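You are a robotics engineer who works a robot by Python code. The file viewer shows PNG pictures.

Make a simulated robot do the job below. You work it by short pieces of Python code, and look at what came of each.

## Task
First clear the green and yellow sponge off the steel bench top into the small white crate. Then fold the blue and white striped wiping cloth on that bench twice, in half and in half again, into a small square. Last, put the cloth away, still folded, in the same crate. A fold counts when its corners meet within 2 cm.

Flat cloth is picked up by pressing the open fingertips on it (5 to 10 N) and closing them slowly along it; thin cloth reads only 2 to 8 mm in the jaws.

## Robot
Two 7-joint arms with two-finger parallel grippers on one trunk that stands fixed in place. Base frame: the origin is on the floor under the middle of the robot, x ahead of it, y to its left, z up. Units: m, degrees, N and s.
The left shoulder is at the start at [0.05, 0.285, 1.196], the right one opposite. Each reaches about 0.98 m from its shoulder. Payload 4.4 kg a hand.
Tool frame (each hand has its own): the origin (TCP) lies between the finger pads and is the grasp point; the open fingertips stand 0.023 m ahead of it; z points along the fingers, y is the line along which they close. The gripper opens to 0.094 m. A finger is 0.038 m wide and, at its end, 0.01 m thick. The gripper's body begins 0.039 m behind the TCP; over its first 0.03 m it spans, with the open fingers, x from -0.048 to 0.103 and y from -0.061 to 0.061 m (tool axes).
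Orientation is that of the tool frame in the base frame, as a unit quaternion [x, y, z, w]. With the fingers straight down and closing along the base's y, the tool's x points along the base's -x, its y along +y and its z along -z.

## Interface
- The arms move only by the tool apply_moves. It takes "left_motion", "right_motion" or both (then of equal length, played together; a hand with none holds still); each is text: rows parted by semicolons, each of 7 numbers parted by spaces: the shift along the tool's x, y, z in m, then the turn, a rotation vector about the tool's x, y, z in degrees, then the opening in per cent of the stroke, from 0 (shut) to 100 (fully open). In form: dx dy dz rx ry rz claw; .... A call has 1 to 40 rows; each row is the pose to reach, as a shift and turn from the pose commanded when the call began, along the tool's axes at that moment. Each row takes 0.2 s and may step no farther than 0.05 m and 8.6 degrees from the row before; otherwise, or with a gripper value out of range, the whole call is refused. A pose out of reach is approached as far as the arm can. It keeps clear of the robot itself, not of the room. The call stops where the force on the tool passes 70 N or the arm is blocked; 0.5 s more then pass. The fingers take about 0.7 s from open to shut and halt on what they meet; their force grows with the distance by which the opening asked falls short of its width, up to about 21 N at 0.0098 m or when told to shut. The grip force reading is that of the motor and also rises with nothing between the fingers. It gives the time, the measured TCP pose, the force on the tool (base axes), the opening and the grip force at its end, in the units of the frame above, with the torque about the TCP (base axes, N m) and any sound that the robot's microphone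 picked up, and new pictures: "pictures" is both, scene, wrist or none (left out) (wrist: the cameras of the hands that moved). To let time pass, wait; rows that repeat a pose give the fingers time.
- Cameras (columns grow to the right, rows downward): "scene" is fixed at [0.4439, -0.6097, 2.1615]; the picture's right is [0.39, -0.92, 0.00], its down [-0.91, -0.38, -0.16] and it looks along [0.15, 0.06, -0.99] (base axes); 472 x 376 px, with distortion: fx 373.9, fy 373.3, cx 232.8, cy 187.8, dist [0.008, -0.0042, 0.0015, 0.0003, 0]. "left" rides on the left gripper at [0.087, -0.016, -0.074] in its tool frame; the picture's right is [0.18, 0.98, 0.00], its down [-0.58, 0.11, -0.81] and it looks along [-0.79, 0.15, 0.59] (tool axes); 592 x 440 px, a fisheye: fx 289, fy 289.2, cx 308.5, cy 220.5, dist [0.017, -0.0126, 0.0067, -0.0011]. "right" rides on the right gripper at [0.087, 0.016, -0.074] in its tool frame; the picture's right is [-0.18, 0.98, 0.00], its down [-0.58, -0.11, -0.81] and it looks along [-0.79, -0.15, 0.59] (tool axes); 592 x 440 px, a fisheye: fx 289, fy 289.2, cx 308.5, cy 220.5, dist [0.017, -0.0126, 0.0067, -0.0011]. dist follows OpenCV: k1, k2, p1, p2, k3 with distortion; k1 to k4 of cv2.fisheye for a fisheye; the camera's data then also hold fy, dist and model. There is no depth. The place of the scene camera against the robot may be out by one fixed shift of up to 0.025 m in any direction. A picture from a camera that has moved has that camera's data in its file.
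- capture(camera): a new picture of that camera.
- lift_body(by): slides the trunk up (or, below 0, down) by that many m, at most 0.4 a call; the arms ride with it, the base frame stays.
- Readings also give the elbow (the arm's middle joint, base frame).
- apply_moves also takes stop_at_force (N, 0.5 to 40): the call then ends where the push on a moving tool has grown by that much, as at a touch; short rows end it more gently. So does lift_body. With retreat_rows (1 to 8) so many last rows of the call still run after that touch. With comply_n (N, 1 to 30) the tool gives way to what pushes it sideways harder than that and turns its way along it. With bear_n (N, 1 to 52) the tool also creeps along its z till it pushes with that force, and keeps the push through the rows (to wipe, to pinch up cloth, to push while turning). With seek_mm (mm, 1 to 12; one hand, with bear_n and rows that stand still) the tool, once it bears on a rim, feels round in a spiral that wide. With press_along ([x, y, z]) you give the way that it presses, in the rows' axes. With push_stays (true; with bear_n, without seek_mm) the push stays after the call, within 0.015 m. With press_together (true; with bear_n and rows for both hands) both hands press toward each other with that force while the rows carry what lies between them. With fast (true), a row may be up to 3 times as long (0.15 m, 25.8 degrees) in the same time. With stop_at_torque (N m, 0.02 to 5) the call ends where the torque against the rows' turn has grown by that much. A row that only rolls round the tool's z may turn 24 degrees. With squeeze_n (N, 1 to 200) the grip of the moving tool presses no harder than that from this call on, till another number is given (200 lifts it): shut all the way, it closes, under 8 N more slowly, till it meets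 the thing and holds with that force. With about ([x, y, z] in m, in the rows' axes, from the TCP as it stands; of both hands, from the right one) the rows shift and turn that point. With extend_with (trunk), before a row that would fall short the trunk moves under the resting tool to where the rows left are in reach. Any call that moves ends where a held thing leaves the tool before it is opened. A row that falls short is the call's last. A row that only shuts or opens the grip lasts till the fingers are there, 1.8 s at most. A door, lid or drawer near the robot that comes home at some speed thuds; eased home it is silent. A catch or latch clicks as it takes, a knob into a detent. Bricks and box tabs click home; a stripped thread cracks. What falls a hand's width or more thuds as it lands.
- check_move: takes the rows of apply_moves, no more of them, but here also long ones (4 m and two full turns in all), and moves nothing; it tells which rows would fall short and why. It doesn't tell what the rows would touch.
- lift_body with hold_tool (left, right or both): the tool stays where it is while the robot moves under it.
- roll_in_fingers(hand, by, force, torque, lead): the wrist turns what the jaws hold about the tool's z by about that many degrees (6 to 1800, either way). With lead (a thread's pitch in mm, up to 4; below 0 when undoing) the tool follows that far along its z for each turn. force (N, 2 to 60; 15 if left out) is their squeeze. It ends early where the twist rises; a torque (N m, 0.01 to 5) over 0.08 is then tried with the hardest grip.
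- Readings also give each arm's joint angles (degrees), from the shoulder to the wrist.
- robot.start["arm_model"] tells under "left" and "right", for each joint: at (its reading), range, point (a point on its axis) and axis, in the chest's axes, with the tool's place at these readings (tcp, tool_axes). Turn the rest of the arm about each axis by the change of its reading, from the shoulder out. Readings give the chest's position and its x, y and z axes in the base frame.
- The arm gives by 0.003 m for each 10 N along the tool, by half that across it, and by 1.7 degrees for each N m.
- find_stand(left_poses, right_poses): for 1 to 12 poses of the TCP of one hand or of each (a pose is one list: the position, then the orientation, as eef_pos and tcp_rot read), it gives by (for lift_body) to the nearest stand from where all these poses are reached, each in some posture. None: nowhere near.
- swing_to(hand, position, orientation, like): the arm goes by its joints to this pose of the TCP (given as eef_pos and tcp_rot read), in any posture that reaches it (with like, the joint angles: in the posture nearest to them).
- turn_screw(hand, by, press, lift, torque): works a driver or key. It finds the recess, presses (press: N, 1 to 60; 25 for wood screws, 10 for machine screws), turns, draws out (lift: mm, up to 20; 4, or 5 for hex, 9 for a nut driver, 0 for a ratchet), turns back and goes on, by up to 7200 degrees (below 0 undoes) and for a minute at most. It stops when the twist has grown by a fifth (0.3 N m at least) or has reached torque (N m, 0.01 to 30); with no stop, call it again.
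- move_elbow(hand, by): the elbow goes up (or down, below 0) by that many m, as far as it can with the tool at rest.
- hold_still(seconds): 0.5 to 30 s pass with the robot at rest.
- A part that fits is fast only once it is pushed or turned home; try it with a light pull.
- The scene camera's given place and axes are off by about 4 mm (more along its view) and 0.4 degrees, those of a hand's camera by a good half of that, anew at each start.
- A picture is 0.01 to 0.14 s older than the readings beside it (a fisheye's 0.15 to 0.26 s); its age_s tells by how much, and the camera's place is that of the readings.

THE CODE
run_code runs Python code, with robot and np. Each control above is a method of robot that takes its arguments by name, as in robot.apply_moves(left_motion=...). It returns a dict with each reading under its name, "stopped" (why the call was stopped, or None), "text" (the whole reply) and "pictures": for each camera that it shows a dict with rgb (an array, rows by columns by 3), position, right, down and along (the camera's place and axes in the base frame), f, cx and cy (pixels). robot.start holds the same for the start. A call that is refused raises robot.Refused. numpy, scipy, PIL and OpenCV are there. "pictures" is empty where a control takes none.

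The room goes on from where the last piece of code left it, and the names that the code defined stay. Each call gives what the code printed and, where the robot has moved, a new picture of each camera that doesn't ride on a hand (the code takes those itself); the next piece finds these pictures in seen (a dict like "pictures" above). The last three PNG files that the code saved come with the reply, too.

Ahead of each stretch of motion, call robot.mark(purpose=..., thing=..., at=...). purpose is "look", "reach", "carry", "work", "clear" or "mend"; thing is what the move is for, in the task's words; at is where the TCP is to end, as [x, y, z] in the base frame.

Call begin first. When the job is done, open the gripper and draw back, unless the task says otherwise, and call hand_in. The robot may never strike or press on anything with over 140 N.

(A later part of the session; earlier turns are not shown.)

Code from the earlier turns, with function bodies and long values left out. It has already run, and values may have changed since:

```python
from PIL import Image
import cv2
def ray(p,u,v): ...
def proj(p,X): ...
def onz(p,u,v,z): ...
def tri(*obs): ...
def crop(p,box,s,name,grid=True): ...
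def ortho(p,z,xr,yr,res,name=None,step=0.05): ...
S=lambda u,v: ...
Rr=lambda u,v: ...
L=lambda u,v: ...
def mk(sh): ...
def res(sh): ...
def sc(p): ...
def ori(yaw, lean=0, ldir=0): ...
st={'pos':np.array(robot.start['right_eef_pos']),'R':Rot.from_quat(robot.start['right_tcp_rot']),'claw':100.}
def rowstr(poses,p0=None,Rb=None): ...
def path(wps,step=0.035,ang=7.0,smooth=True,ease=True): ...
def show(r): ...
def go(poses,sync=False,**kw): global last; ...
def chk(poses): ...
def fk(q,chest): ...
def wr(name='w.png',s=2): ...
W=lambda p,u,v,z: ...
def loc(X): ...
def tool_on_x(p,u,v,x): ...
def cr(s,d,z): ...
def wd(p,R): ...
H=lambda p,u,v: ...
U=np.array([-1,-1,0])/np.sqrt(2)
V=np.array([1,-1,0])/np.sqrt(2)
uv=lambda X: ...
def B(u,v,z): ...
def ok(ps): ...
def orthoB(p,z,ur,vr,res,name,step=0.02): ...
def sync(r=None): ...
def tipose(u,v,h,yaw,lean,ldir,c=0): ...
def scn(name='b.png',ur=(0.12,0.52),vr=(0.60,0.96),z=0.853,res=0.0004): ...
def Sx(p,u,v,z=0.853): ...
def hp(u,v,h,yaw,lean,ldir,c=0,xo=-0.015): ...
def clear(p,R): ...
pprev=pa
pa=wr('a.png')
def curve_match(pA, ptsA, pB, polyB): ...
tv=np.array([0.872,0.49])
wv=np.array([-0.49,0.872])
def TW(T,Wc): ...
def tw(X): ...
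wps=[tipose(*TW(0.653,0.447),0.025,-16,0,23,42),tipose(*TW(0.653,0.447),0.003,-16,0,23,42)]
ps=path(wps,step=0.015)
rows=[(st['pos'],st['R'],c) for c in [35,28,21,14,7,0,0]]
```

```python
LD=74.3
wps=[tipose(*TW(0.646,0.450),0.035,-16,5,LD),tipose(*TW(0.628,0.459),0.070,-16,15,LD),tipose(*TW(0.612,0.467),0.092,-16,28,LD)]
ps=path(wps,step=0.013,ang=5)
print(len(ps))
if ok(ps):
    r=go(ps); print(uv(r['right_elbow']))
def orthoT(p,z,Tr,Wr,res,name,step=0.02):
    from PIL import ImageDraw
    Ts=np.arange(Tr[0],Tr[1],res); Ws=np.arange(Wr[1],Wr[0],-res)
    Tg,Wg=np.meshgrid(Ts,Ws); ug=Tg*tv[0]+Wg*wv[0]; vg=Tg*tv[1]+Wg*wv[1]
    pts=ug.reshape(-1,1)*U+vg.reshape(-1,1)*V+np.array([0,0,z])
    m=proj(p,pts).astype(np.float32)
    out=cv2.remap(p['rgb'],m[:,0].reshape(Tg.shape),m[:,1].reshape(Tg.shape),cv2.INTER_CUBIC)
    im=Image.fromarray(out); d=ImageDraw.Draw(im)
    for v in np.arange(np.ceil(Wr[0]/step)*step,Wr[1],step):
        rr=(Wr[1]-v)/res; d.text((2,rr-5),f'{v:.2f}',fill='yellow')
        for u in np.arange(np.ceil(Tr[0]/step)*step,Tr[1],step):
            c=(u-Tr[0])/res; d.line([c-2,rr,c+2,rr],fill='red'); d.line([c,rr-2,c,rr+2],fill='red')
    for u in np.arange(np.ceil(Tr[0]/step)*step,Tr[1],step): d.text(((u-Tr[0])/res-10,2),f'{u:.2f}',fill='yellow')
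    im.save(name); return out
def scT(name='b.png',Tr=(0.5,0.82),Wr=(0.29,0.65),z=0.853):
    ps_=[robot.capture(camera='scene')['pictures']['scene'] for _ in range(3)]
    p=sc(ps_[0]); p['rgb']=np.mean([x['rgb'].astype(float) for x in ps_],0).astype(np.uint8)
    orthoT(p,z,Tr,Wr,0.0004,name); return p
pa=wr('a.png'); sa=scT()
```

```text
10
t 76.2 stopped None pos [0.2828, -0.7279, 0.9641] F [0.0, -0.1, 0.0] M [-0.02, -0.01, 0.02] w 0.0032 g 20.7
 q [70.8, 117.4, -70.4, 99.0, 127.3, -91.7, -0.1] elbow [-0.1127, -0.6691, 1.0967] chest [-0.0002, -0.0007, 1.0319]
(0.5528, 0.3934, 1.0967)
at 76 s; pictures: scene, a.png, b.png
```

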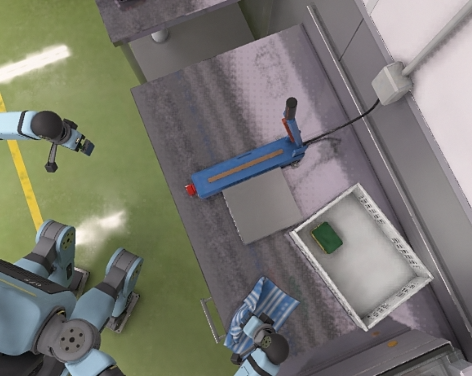

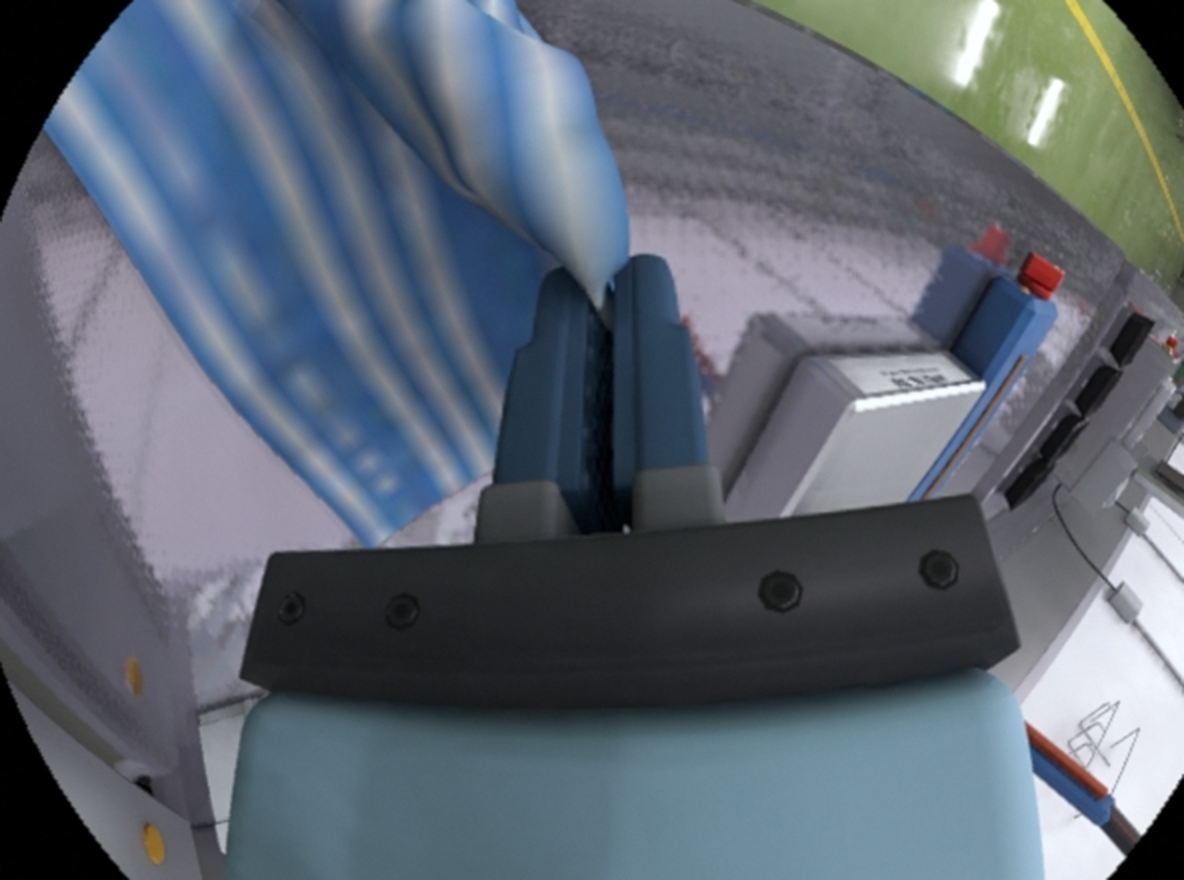

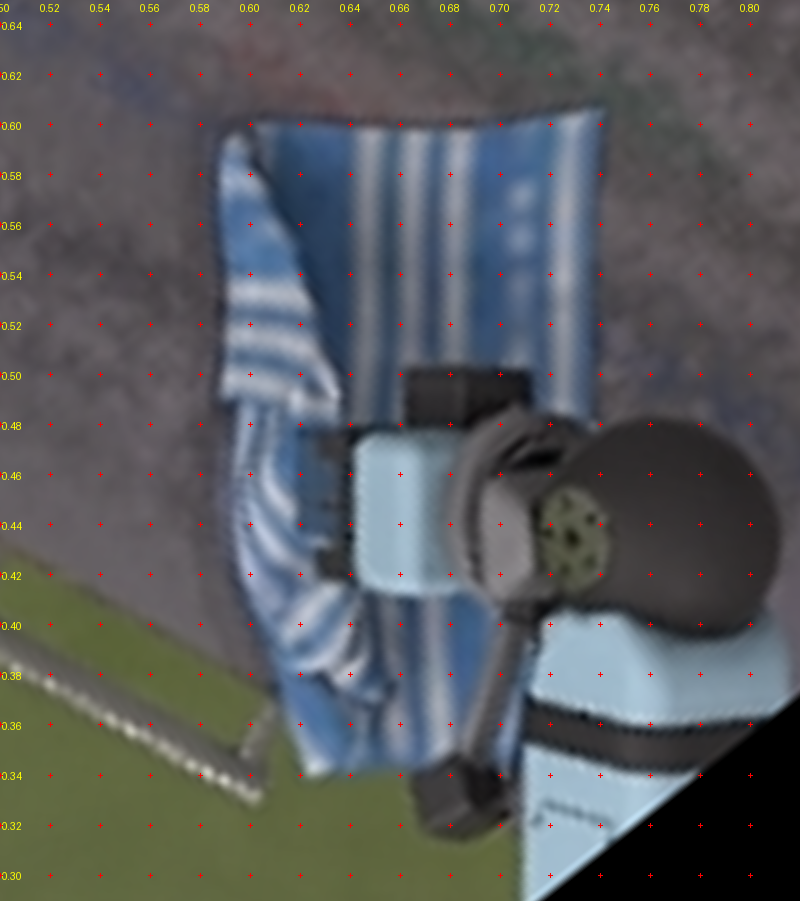

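```python
ps_=[robot.capture(camera='scene')['pictures']['scene']['rgb'].astype(float) for _ in range(8)]
q=dict(sa); q['rgb']=np.mean(ps_,0).astype(np.uint8)
crop(q,(212,270,305,376),10,'a.png')
orthoT(pa,0.853,(0.55,0.80),(0.36,0.65),0.0003,'b.png')
```

```text
at 76 s; pictures: a.png, b.png
```

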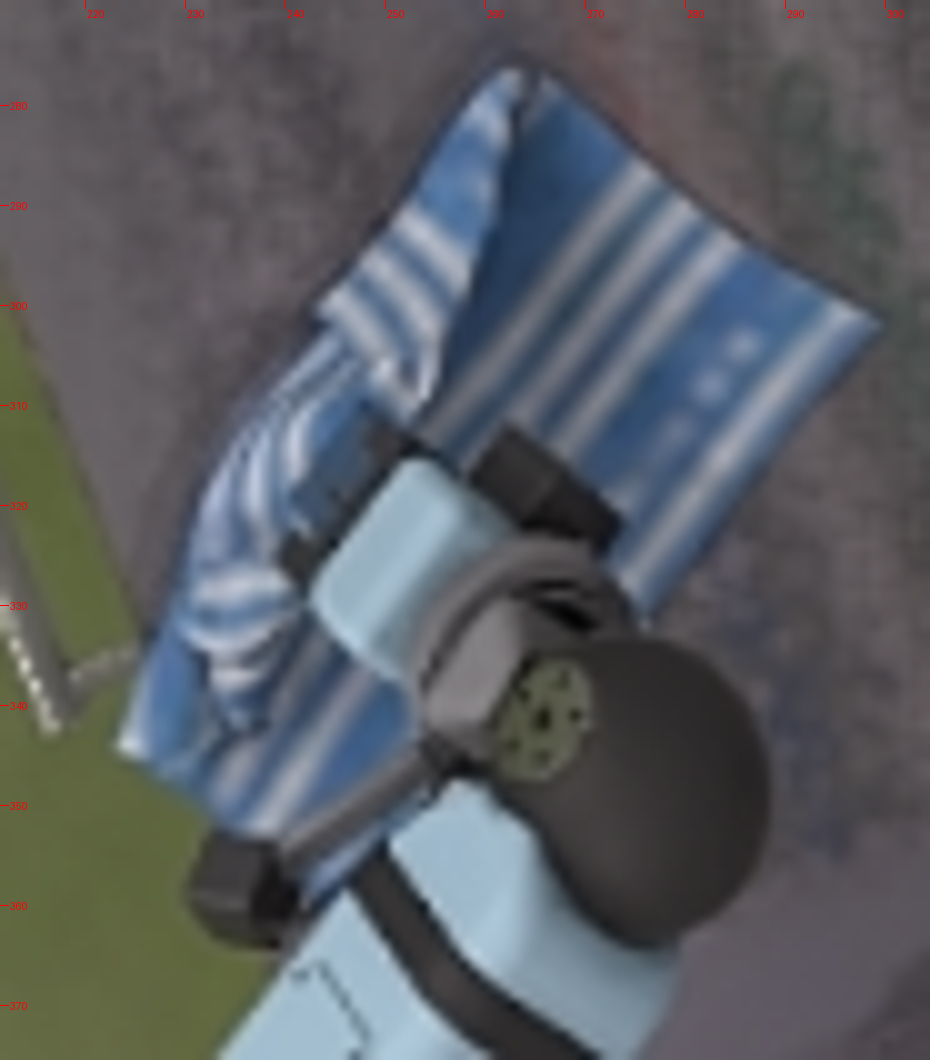

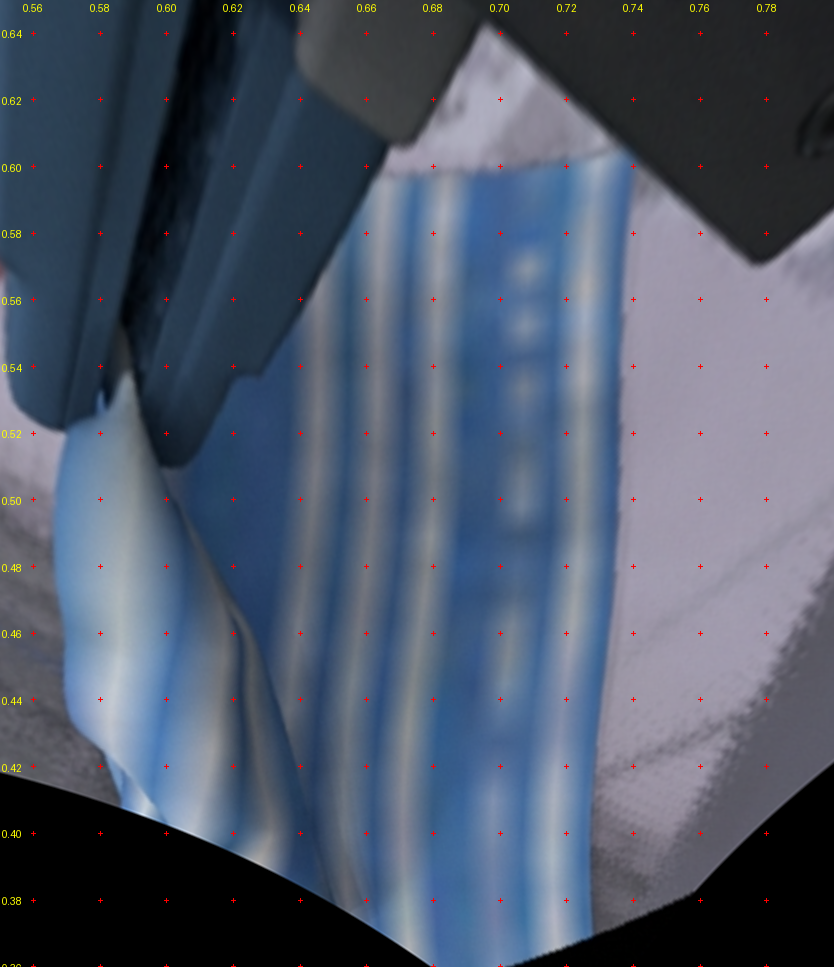

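```python
wps=[tipose(*TW(0.612,0.470),0.116,-16,14,LD)]
ps=path(wps,step=0.008,ang=4)
if ok(ps):
    r=go(ps); print(uv(r['right_elbow']))
pa=wr('a.png'); sa=scT()
crop(sa,(212,270,305,376),10,'c.png')
```

```text
t 77.9 stopped None pos [0.2867, -0.7227, 0.9904] F [0.0, -0.7, -1.0] M [0.01, -0.01, 0.0] w 0.0032 g 20.4
 q [68.4, 117.3, -62.8, 103.3, 115.8, -94.0, 6.2] elbow [-0.1109, -0.6655, 1.109] chest [0.0002, -0.0007, 1.0335]
(0.549, 0.3922, 1.109)
at 78 s; pictures: scene, a.png, b.png, c.png
```

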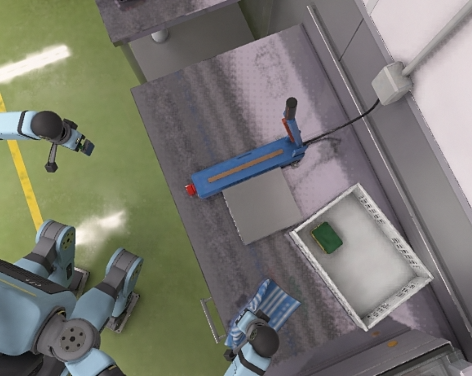

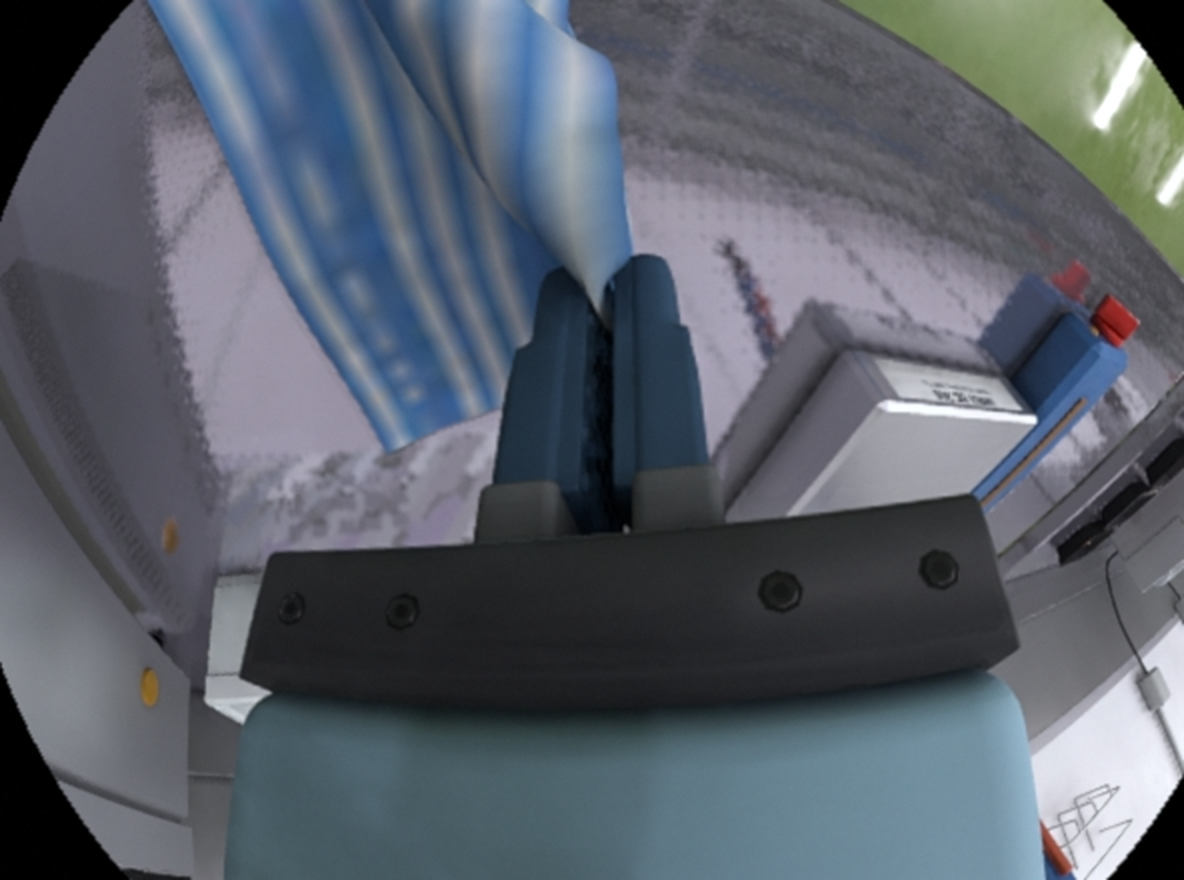

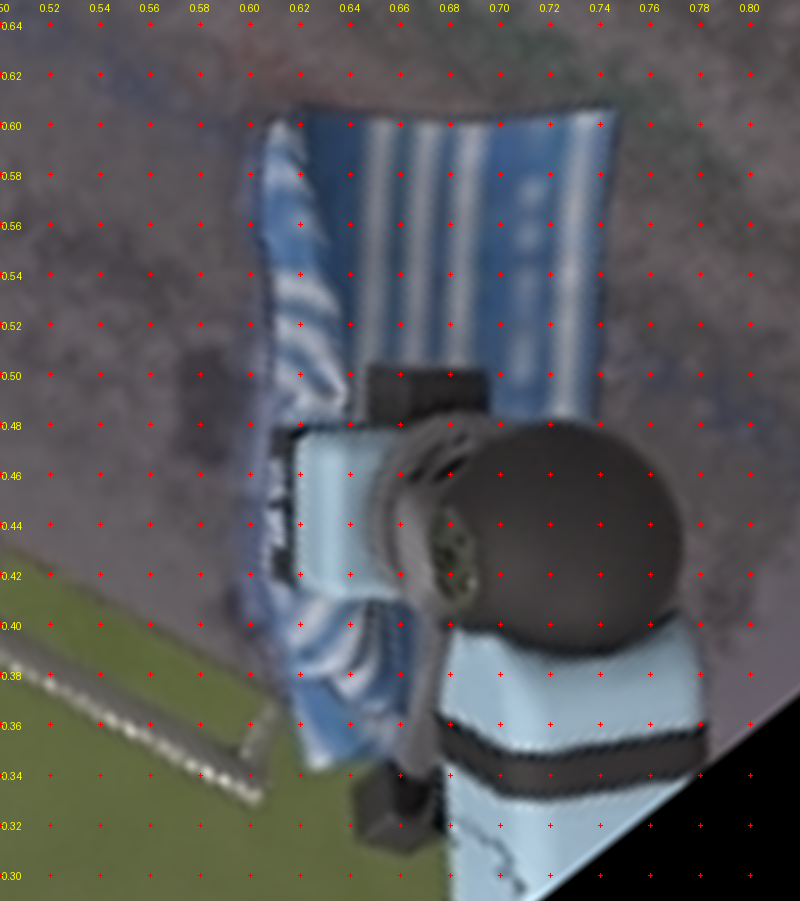

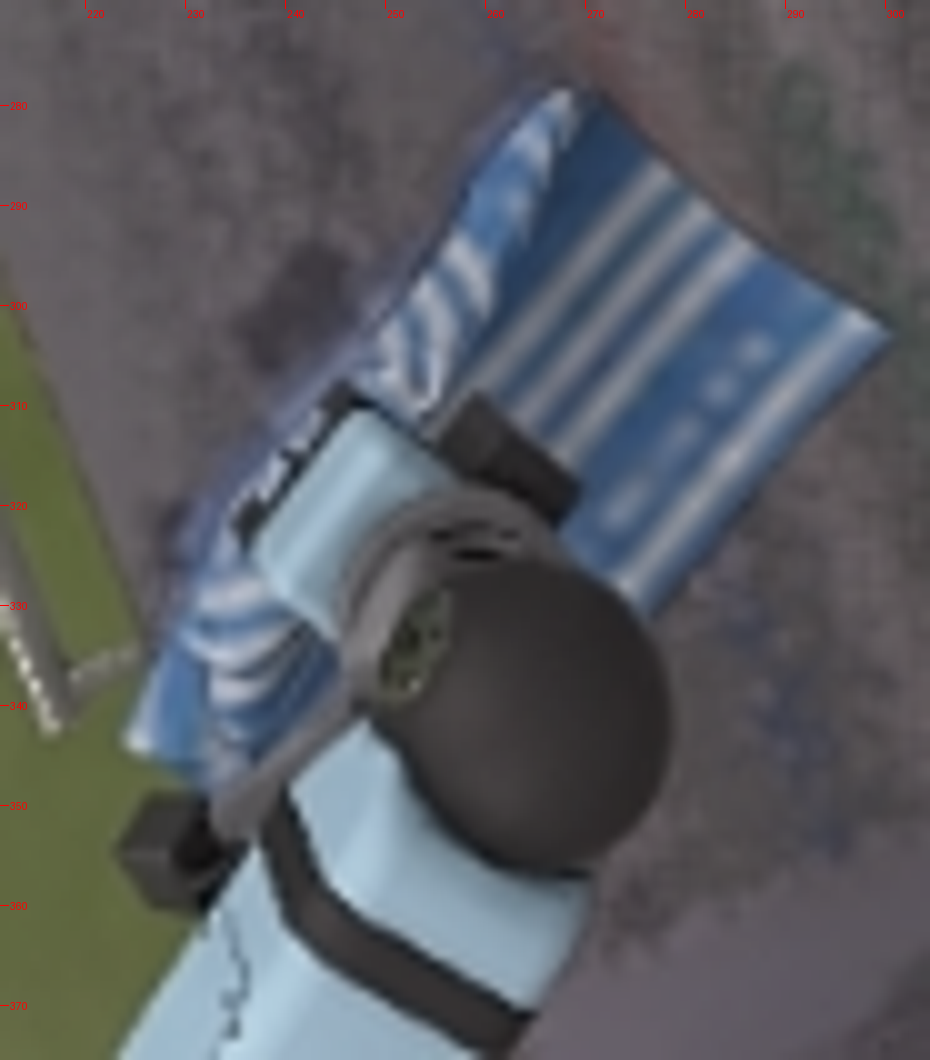

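```python
wps=[tipose(*TW(0.650,0.470),0.107,-17,20,LD),tipose(*TW(0.685,0.470),0.078,-17,23,LD)]
ps=path(wps,step=0.012,ang=4)
if ok(ps):
    r=go(ps); print(uv(r['right_elbow']))
pa=wr('a.png'); sa=scT()
crop(sa,(212,270,305,376),10,'c.png')
```

```text
t 80.1 stopped None pos [0.2668, -0.7963, 0.9497] F [0.0, -0.3, 0.5] M [-0.01, -0.01, -0.01] w 0.0032 g 20.1
 q [69.4, 116.1, -71.7, 89.8, 121.6, -93.4, -7.3] elbow [-0.1037, -0.6671, 1.0981] chest [0.0003, -0.0006, 1.0335]
(0.545, 0.3984, 1.0981)
at 80 s; pictures: scene, a.png, b.png, c.png
```

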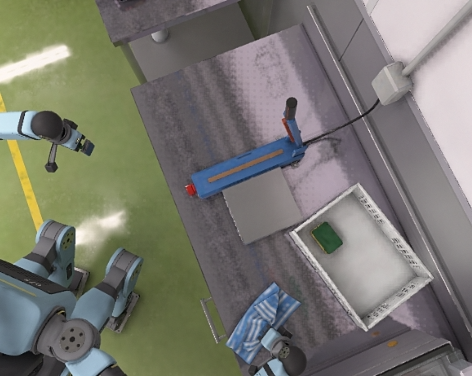

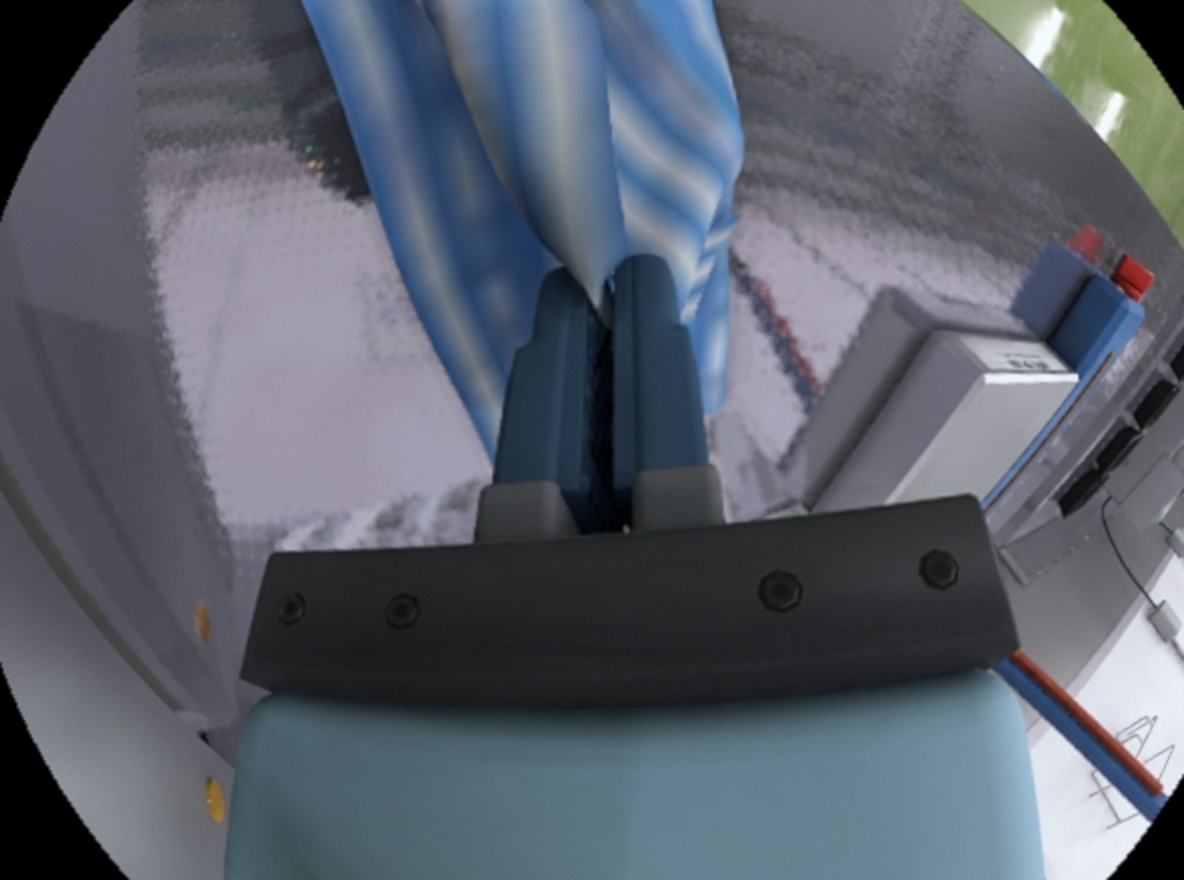

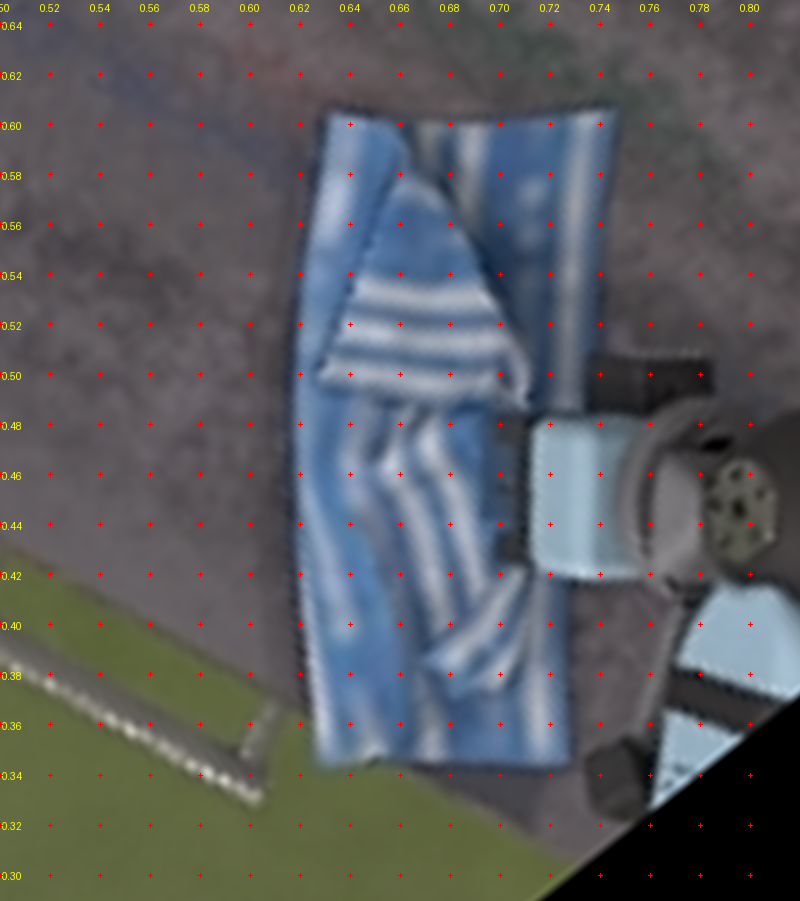

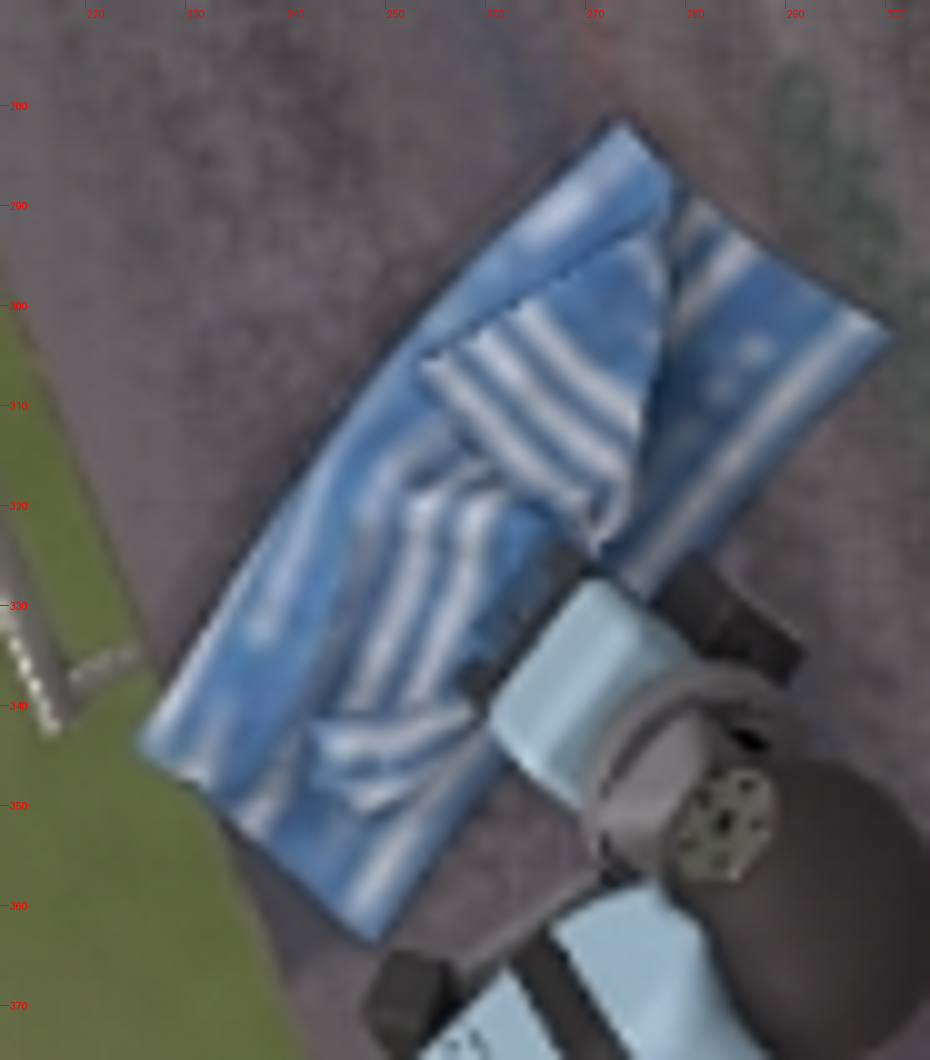

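```python
wps=[tipose(*TW(0.648,0.469),0.100,-17,20,LD),tipose(*TW(0.615,0.467),0.111,-17,18,LD),tipose(*TW(0.598,0.466),0.108,-17,18,LD)]
ps=path(wps,step=0.014,ang=4)
if ok(ps):
    r=go(ps); print(uv(r['right_elbow']))
pa=wr('a.png'); sa=scT()
crop(sa,(212,270,305,376),10,'c.png')
```

```text
t 82.2 stopped None pos [0.2856, -0.7098, 0.9824] F [0.7, 0.3, 0.2] M [-0.01, -0.02, 0.02] w 0.0032 g 20.0
 q [69.7, 117.8, -65.5, 104.6, 119.1, -92.1, 7.1] elbow [-0.1154, -0.6624, 1.1059] chest [0.0, 0.0009, 1.0352]
(0.55, 0.3868, 1.1059)
at 83 s; pictures: scene, a.png, b.png, c.png
```

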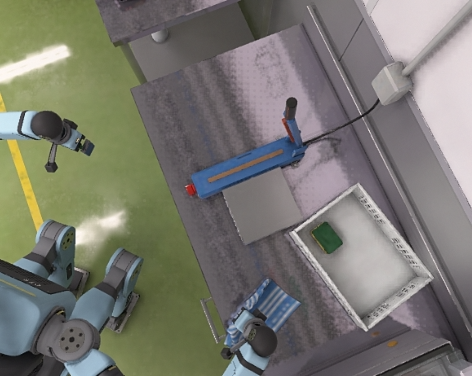

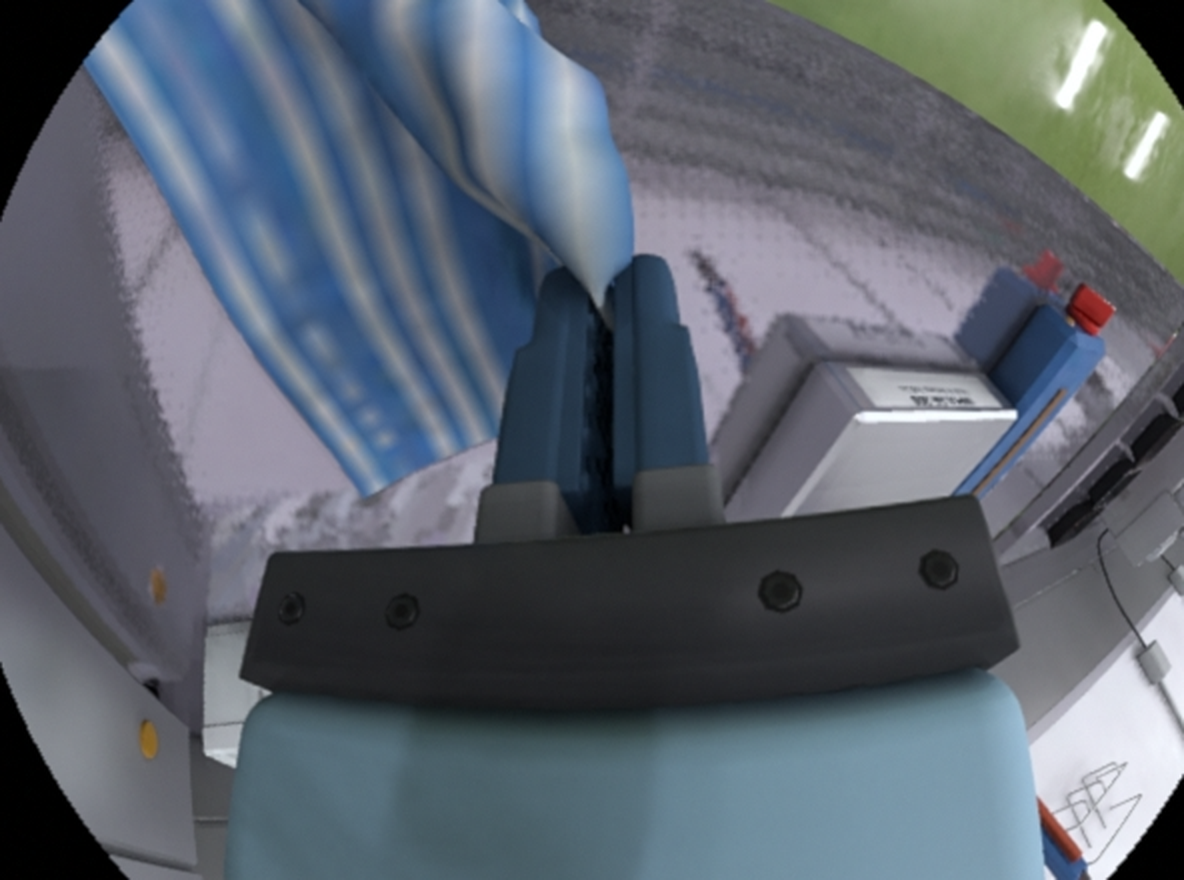

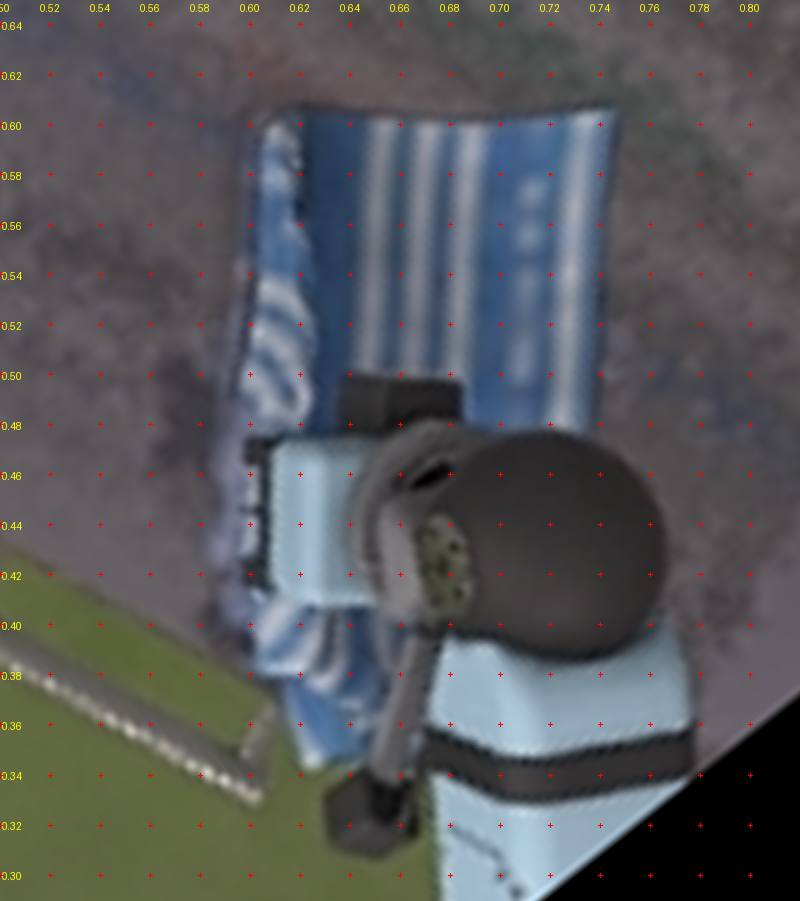

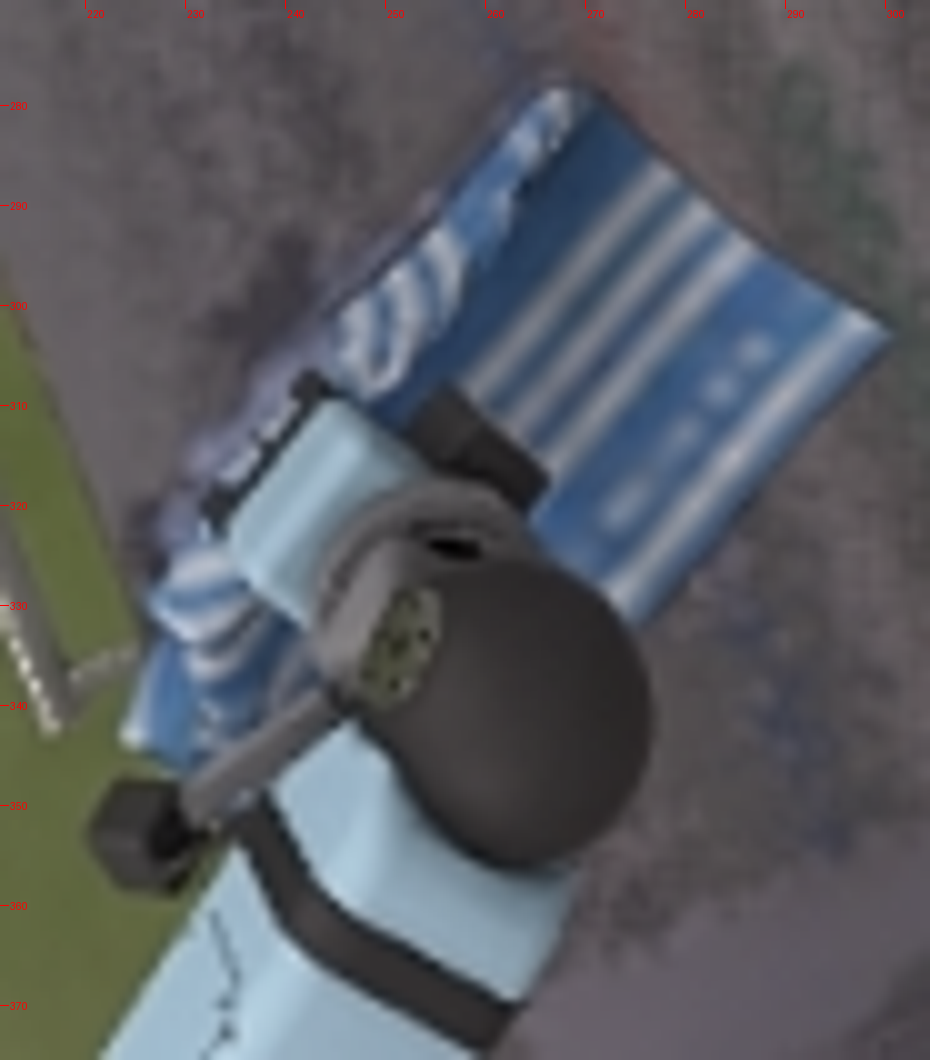

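```python
robot.mark(purpose='work',thing='blue and white striped wiping cloth',at=list(tipose(*TW(0.711,0.470),0.011,-17,24,LD)[0]))
wps=[tipose(*TW(0.628,0.468),0.101,-17,20,LD),tipose(*TW(0.660,0.470),0.072,-17,22,LD),tipose(*TW(0.690,0.471),0.040,-17,24,LD),tipose(*TW(0.709,0.471),0.013,-17,24,LD)]
ps=path(wps,step=0.012,ang=4)
if ok(ps):
    r=go(ps); print(uv(r['right_elbow']))
pa=wr('a.png'); sa=scT()
crop(sa,(212,270,305,376),10,'c.png')
```

```text
t 85.8 stopped None pos [0.2609, -0.8191, 0.8855] F [-0.3, -0.6, 0.5] M [-0.01, -0.01, 0.0] w 0.0032 g 20.3
 q [69.5, 114.3, -81.0, 85.6, 122.6, -87.3, -14.2] elbow [-0.0952, -0.6738, 1.094] chest [0.0, 0.001, 1.0352]
(0.5438, 0.4091, 1.094)
at 86 s; pictures: scene, a.png, b.png, c.png
```

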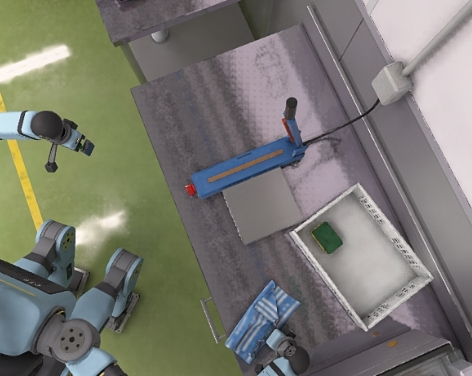

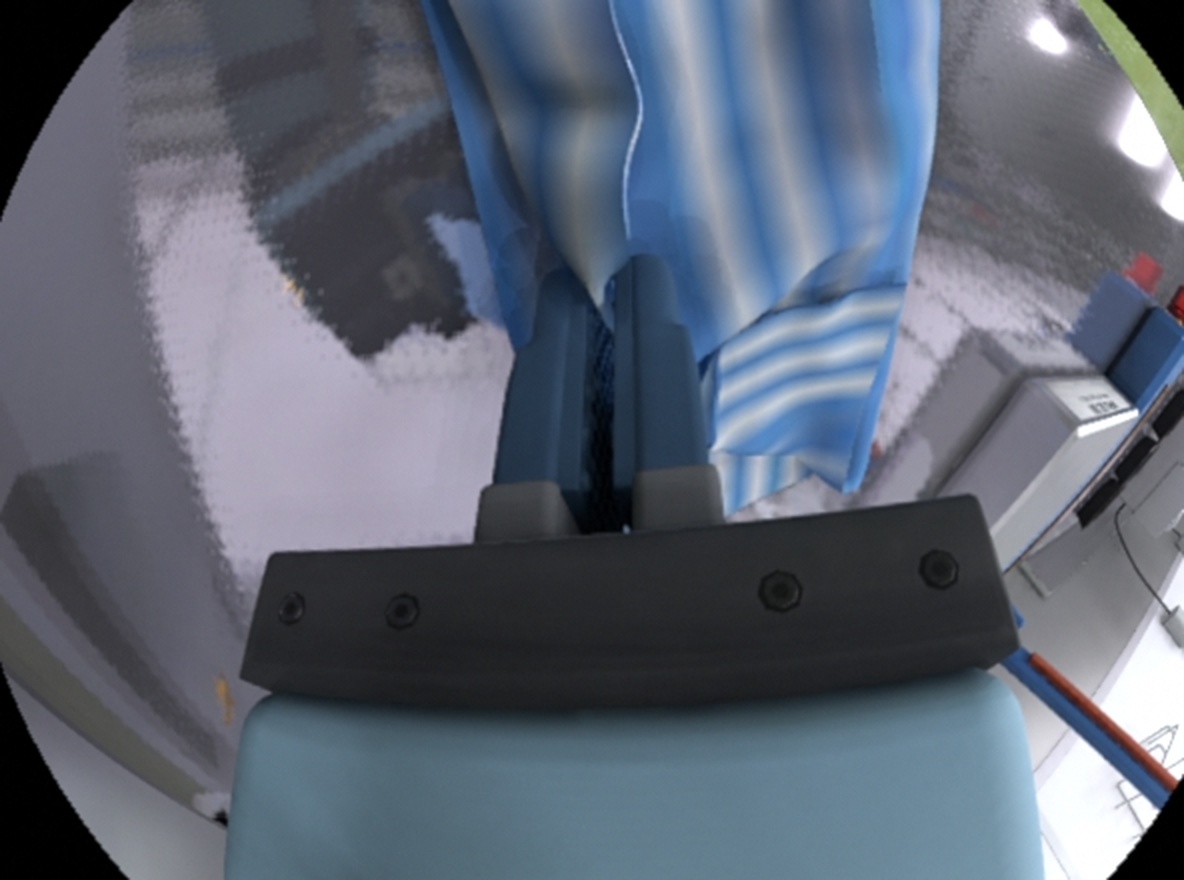

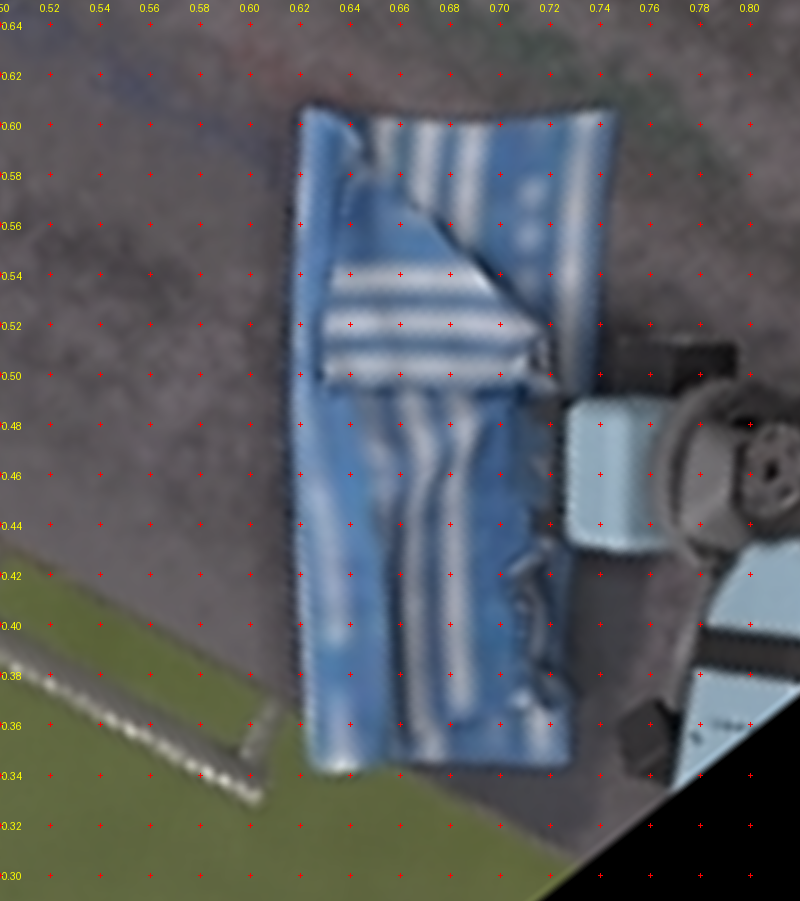

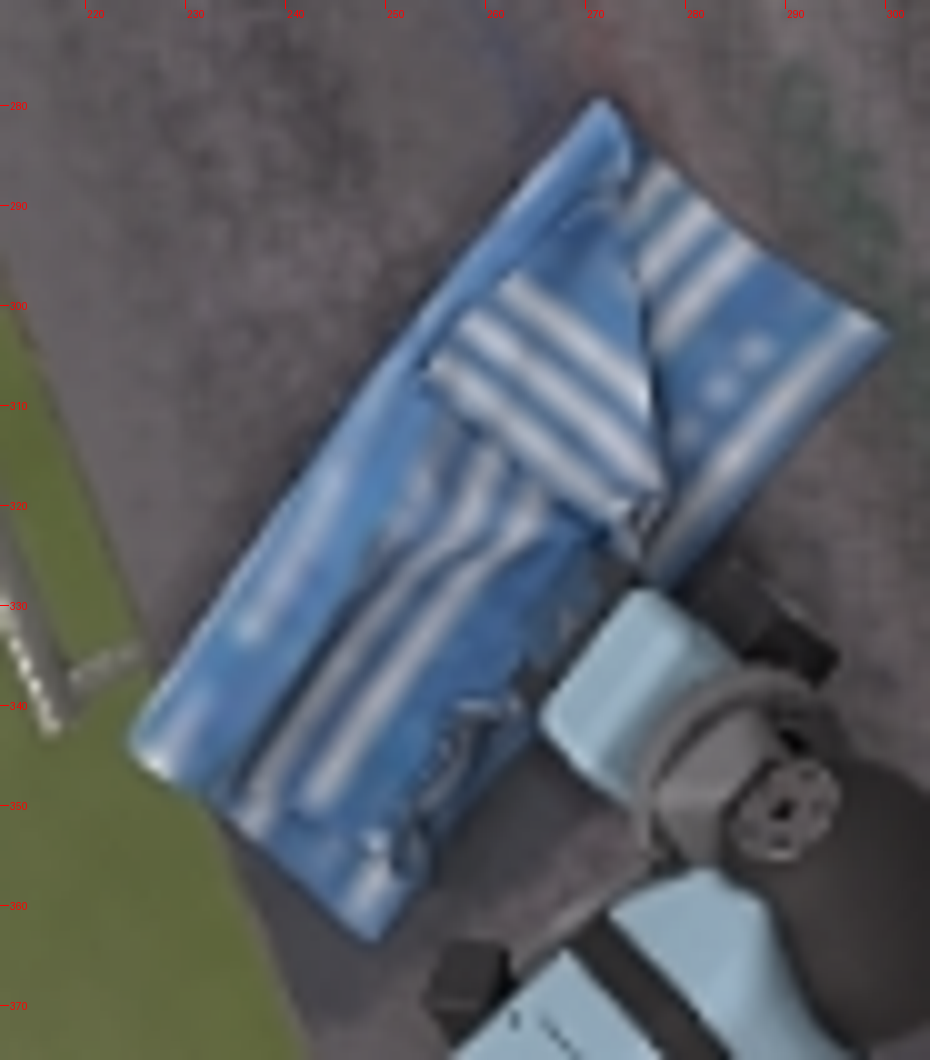

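```python
robot.mark(purpose='mend',thing='upper edge of the wiping cloth',at=list(tipose(*TW(0.684,0.470),0.012,-17,24,LD)[0]))
wps=[tipose(*TW(0.682,0.471),0.042,-17,22,LD),tipose(*TW(0.640,0.471),0.078,-17,20,LD),tipose(*TW(0.598,0.471),0.090,-17,20,LD),tipose(*TW(0.612,0.471),0.070,-17,24,LD),tipose(*TW(0.640,0.471),0.048,-17,26,LD)]
ps=path(wps,step=0.014,ang=4)
if ok(ps):
    r=go(ps); print(uv(r['right_elbow']))
pa=wr('a.png'); sa=scT()
```

```text
t 89.7 stopped None pos [0.2798, -0.7544, 0.9212] F [-0.6, -0.4, -0.1] M [0.02, -0.01, 0.01] w 0.0032 g 20.3
 q [70.8, 116.4, -76.2, 96.0, 124.0, -88.1, -3.9] elbow [-0.1042, -0.6701, 1.0946] chest [-0.0001, -0.0003, 1.0338]
(0.5475, 0.4002, 1.0946)
at 90 s; pictures: scene, a.png, b.png
```

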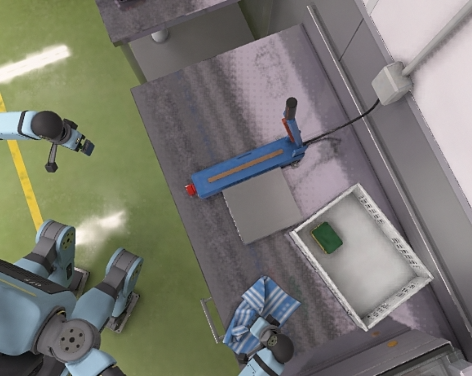

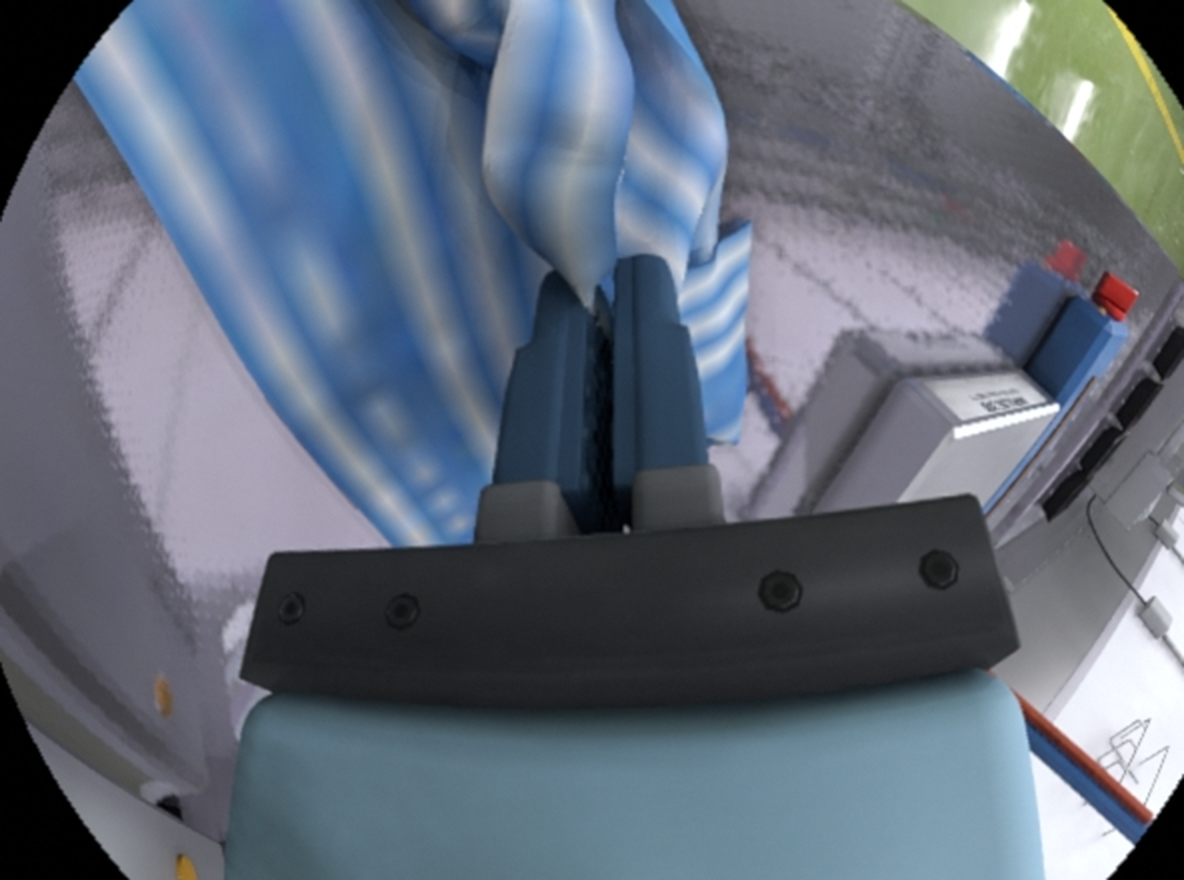

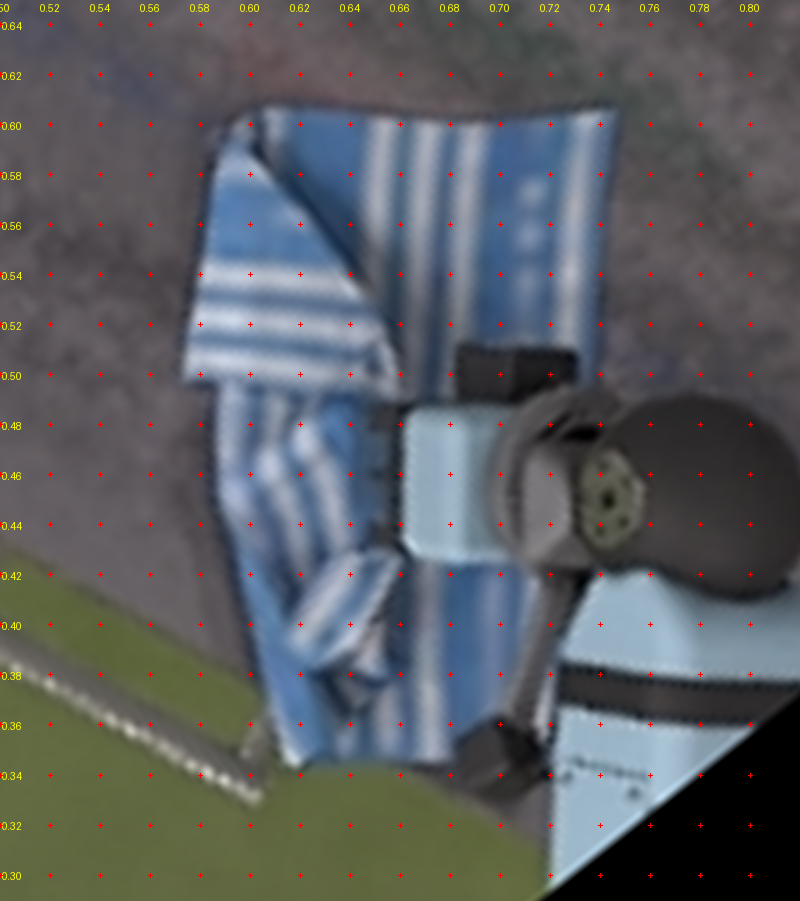

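```python
wps=[tipose(*TW(0.664,0.471),0.042,-17,26,LD),tipose(*TW(0.683,0.471),0.026,-17,26,LD),tipose(*TW(0.691,0.471),0.013,-17,26,LD)]
ps=path(wps,step=0.010,ang=4)
if ok(ps):
    r=go(ps); print(uv(r['right_elbow']))
pa=wr('a.png'); sa=scT()
```

```text
t 91.6 stopped None pos [0.2648, -0.8031, 0.8845] F [1.1, 0.2, 0.2] M [-0.01, 0.01, 0.0] w 0.0032 g 20.0
 q [70.2, 114.7, -81.2, 87.8, 124.1, -87.1, -12.4] elbow [-0.0967, -0.675, 1.09] chest [-0.0001, -0.0001, 1.0338]
(0.5457, 0.4089, 1.09)
at 92 s; pictures: scene, a.png, b.png
```

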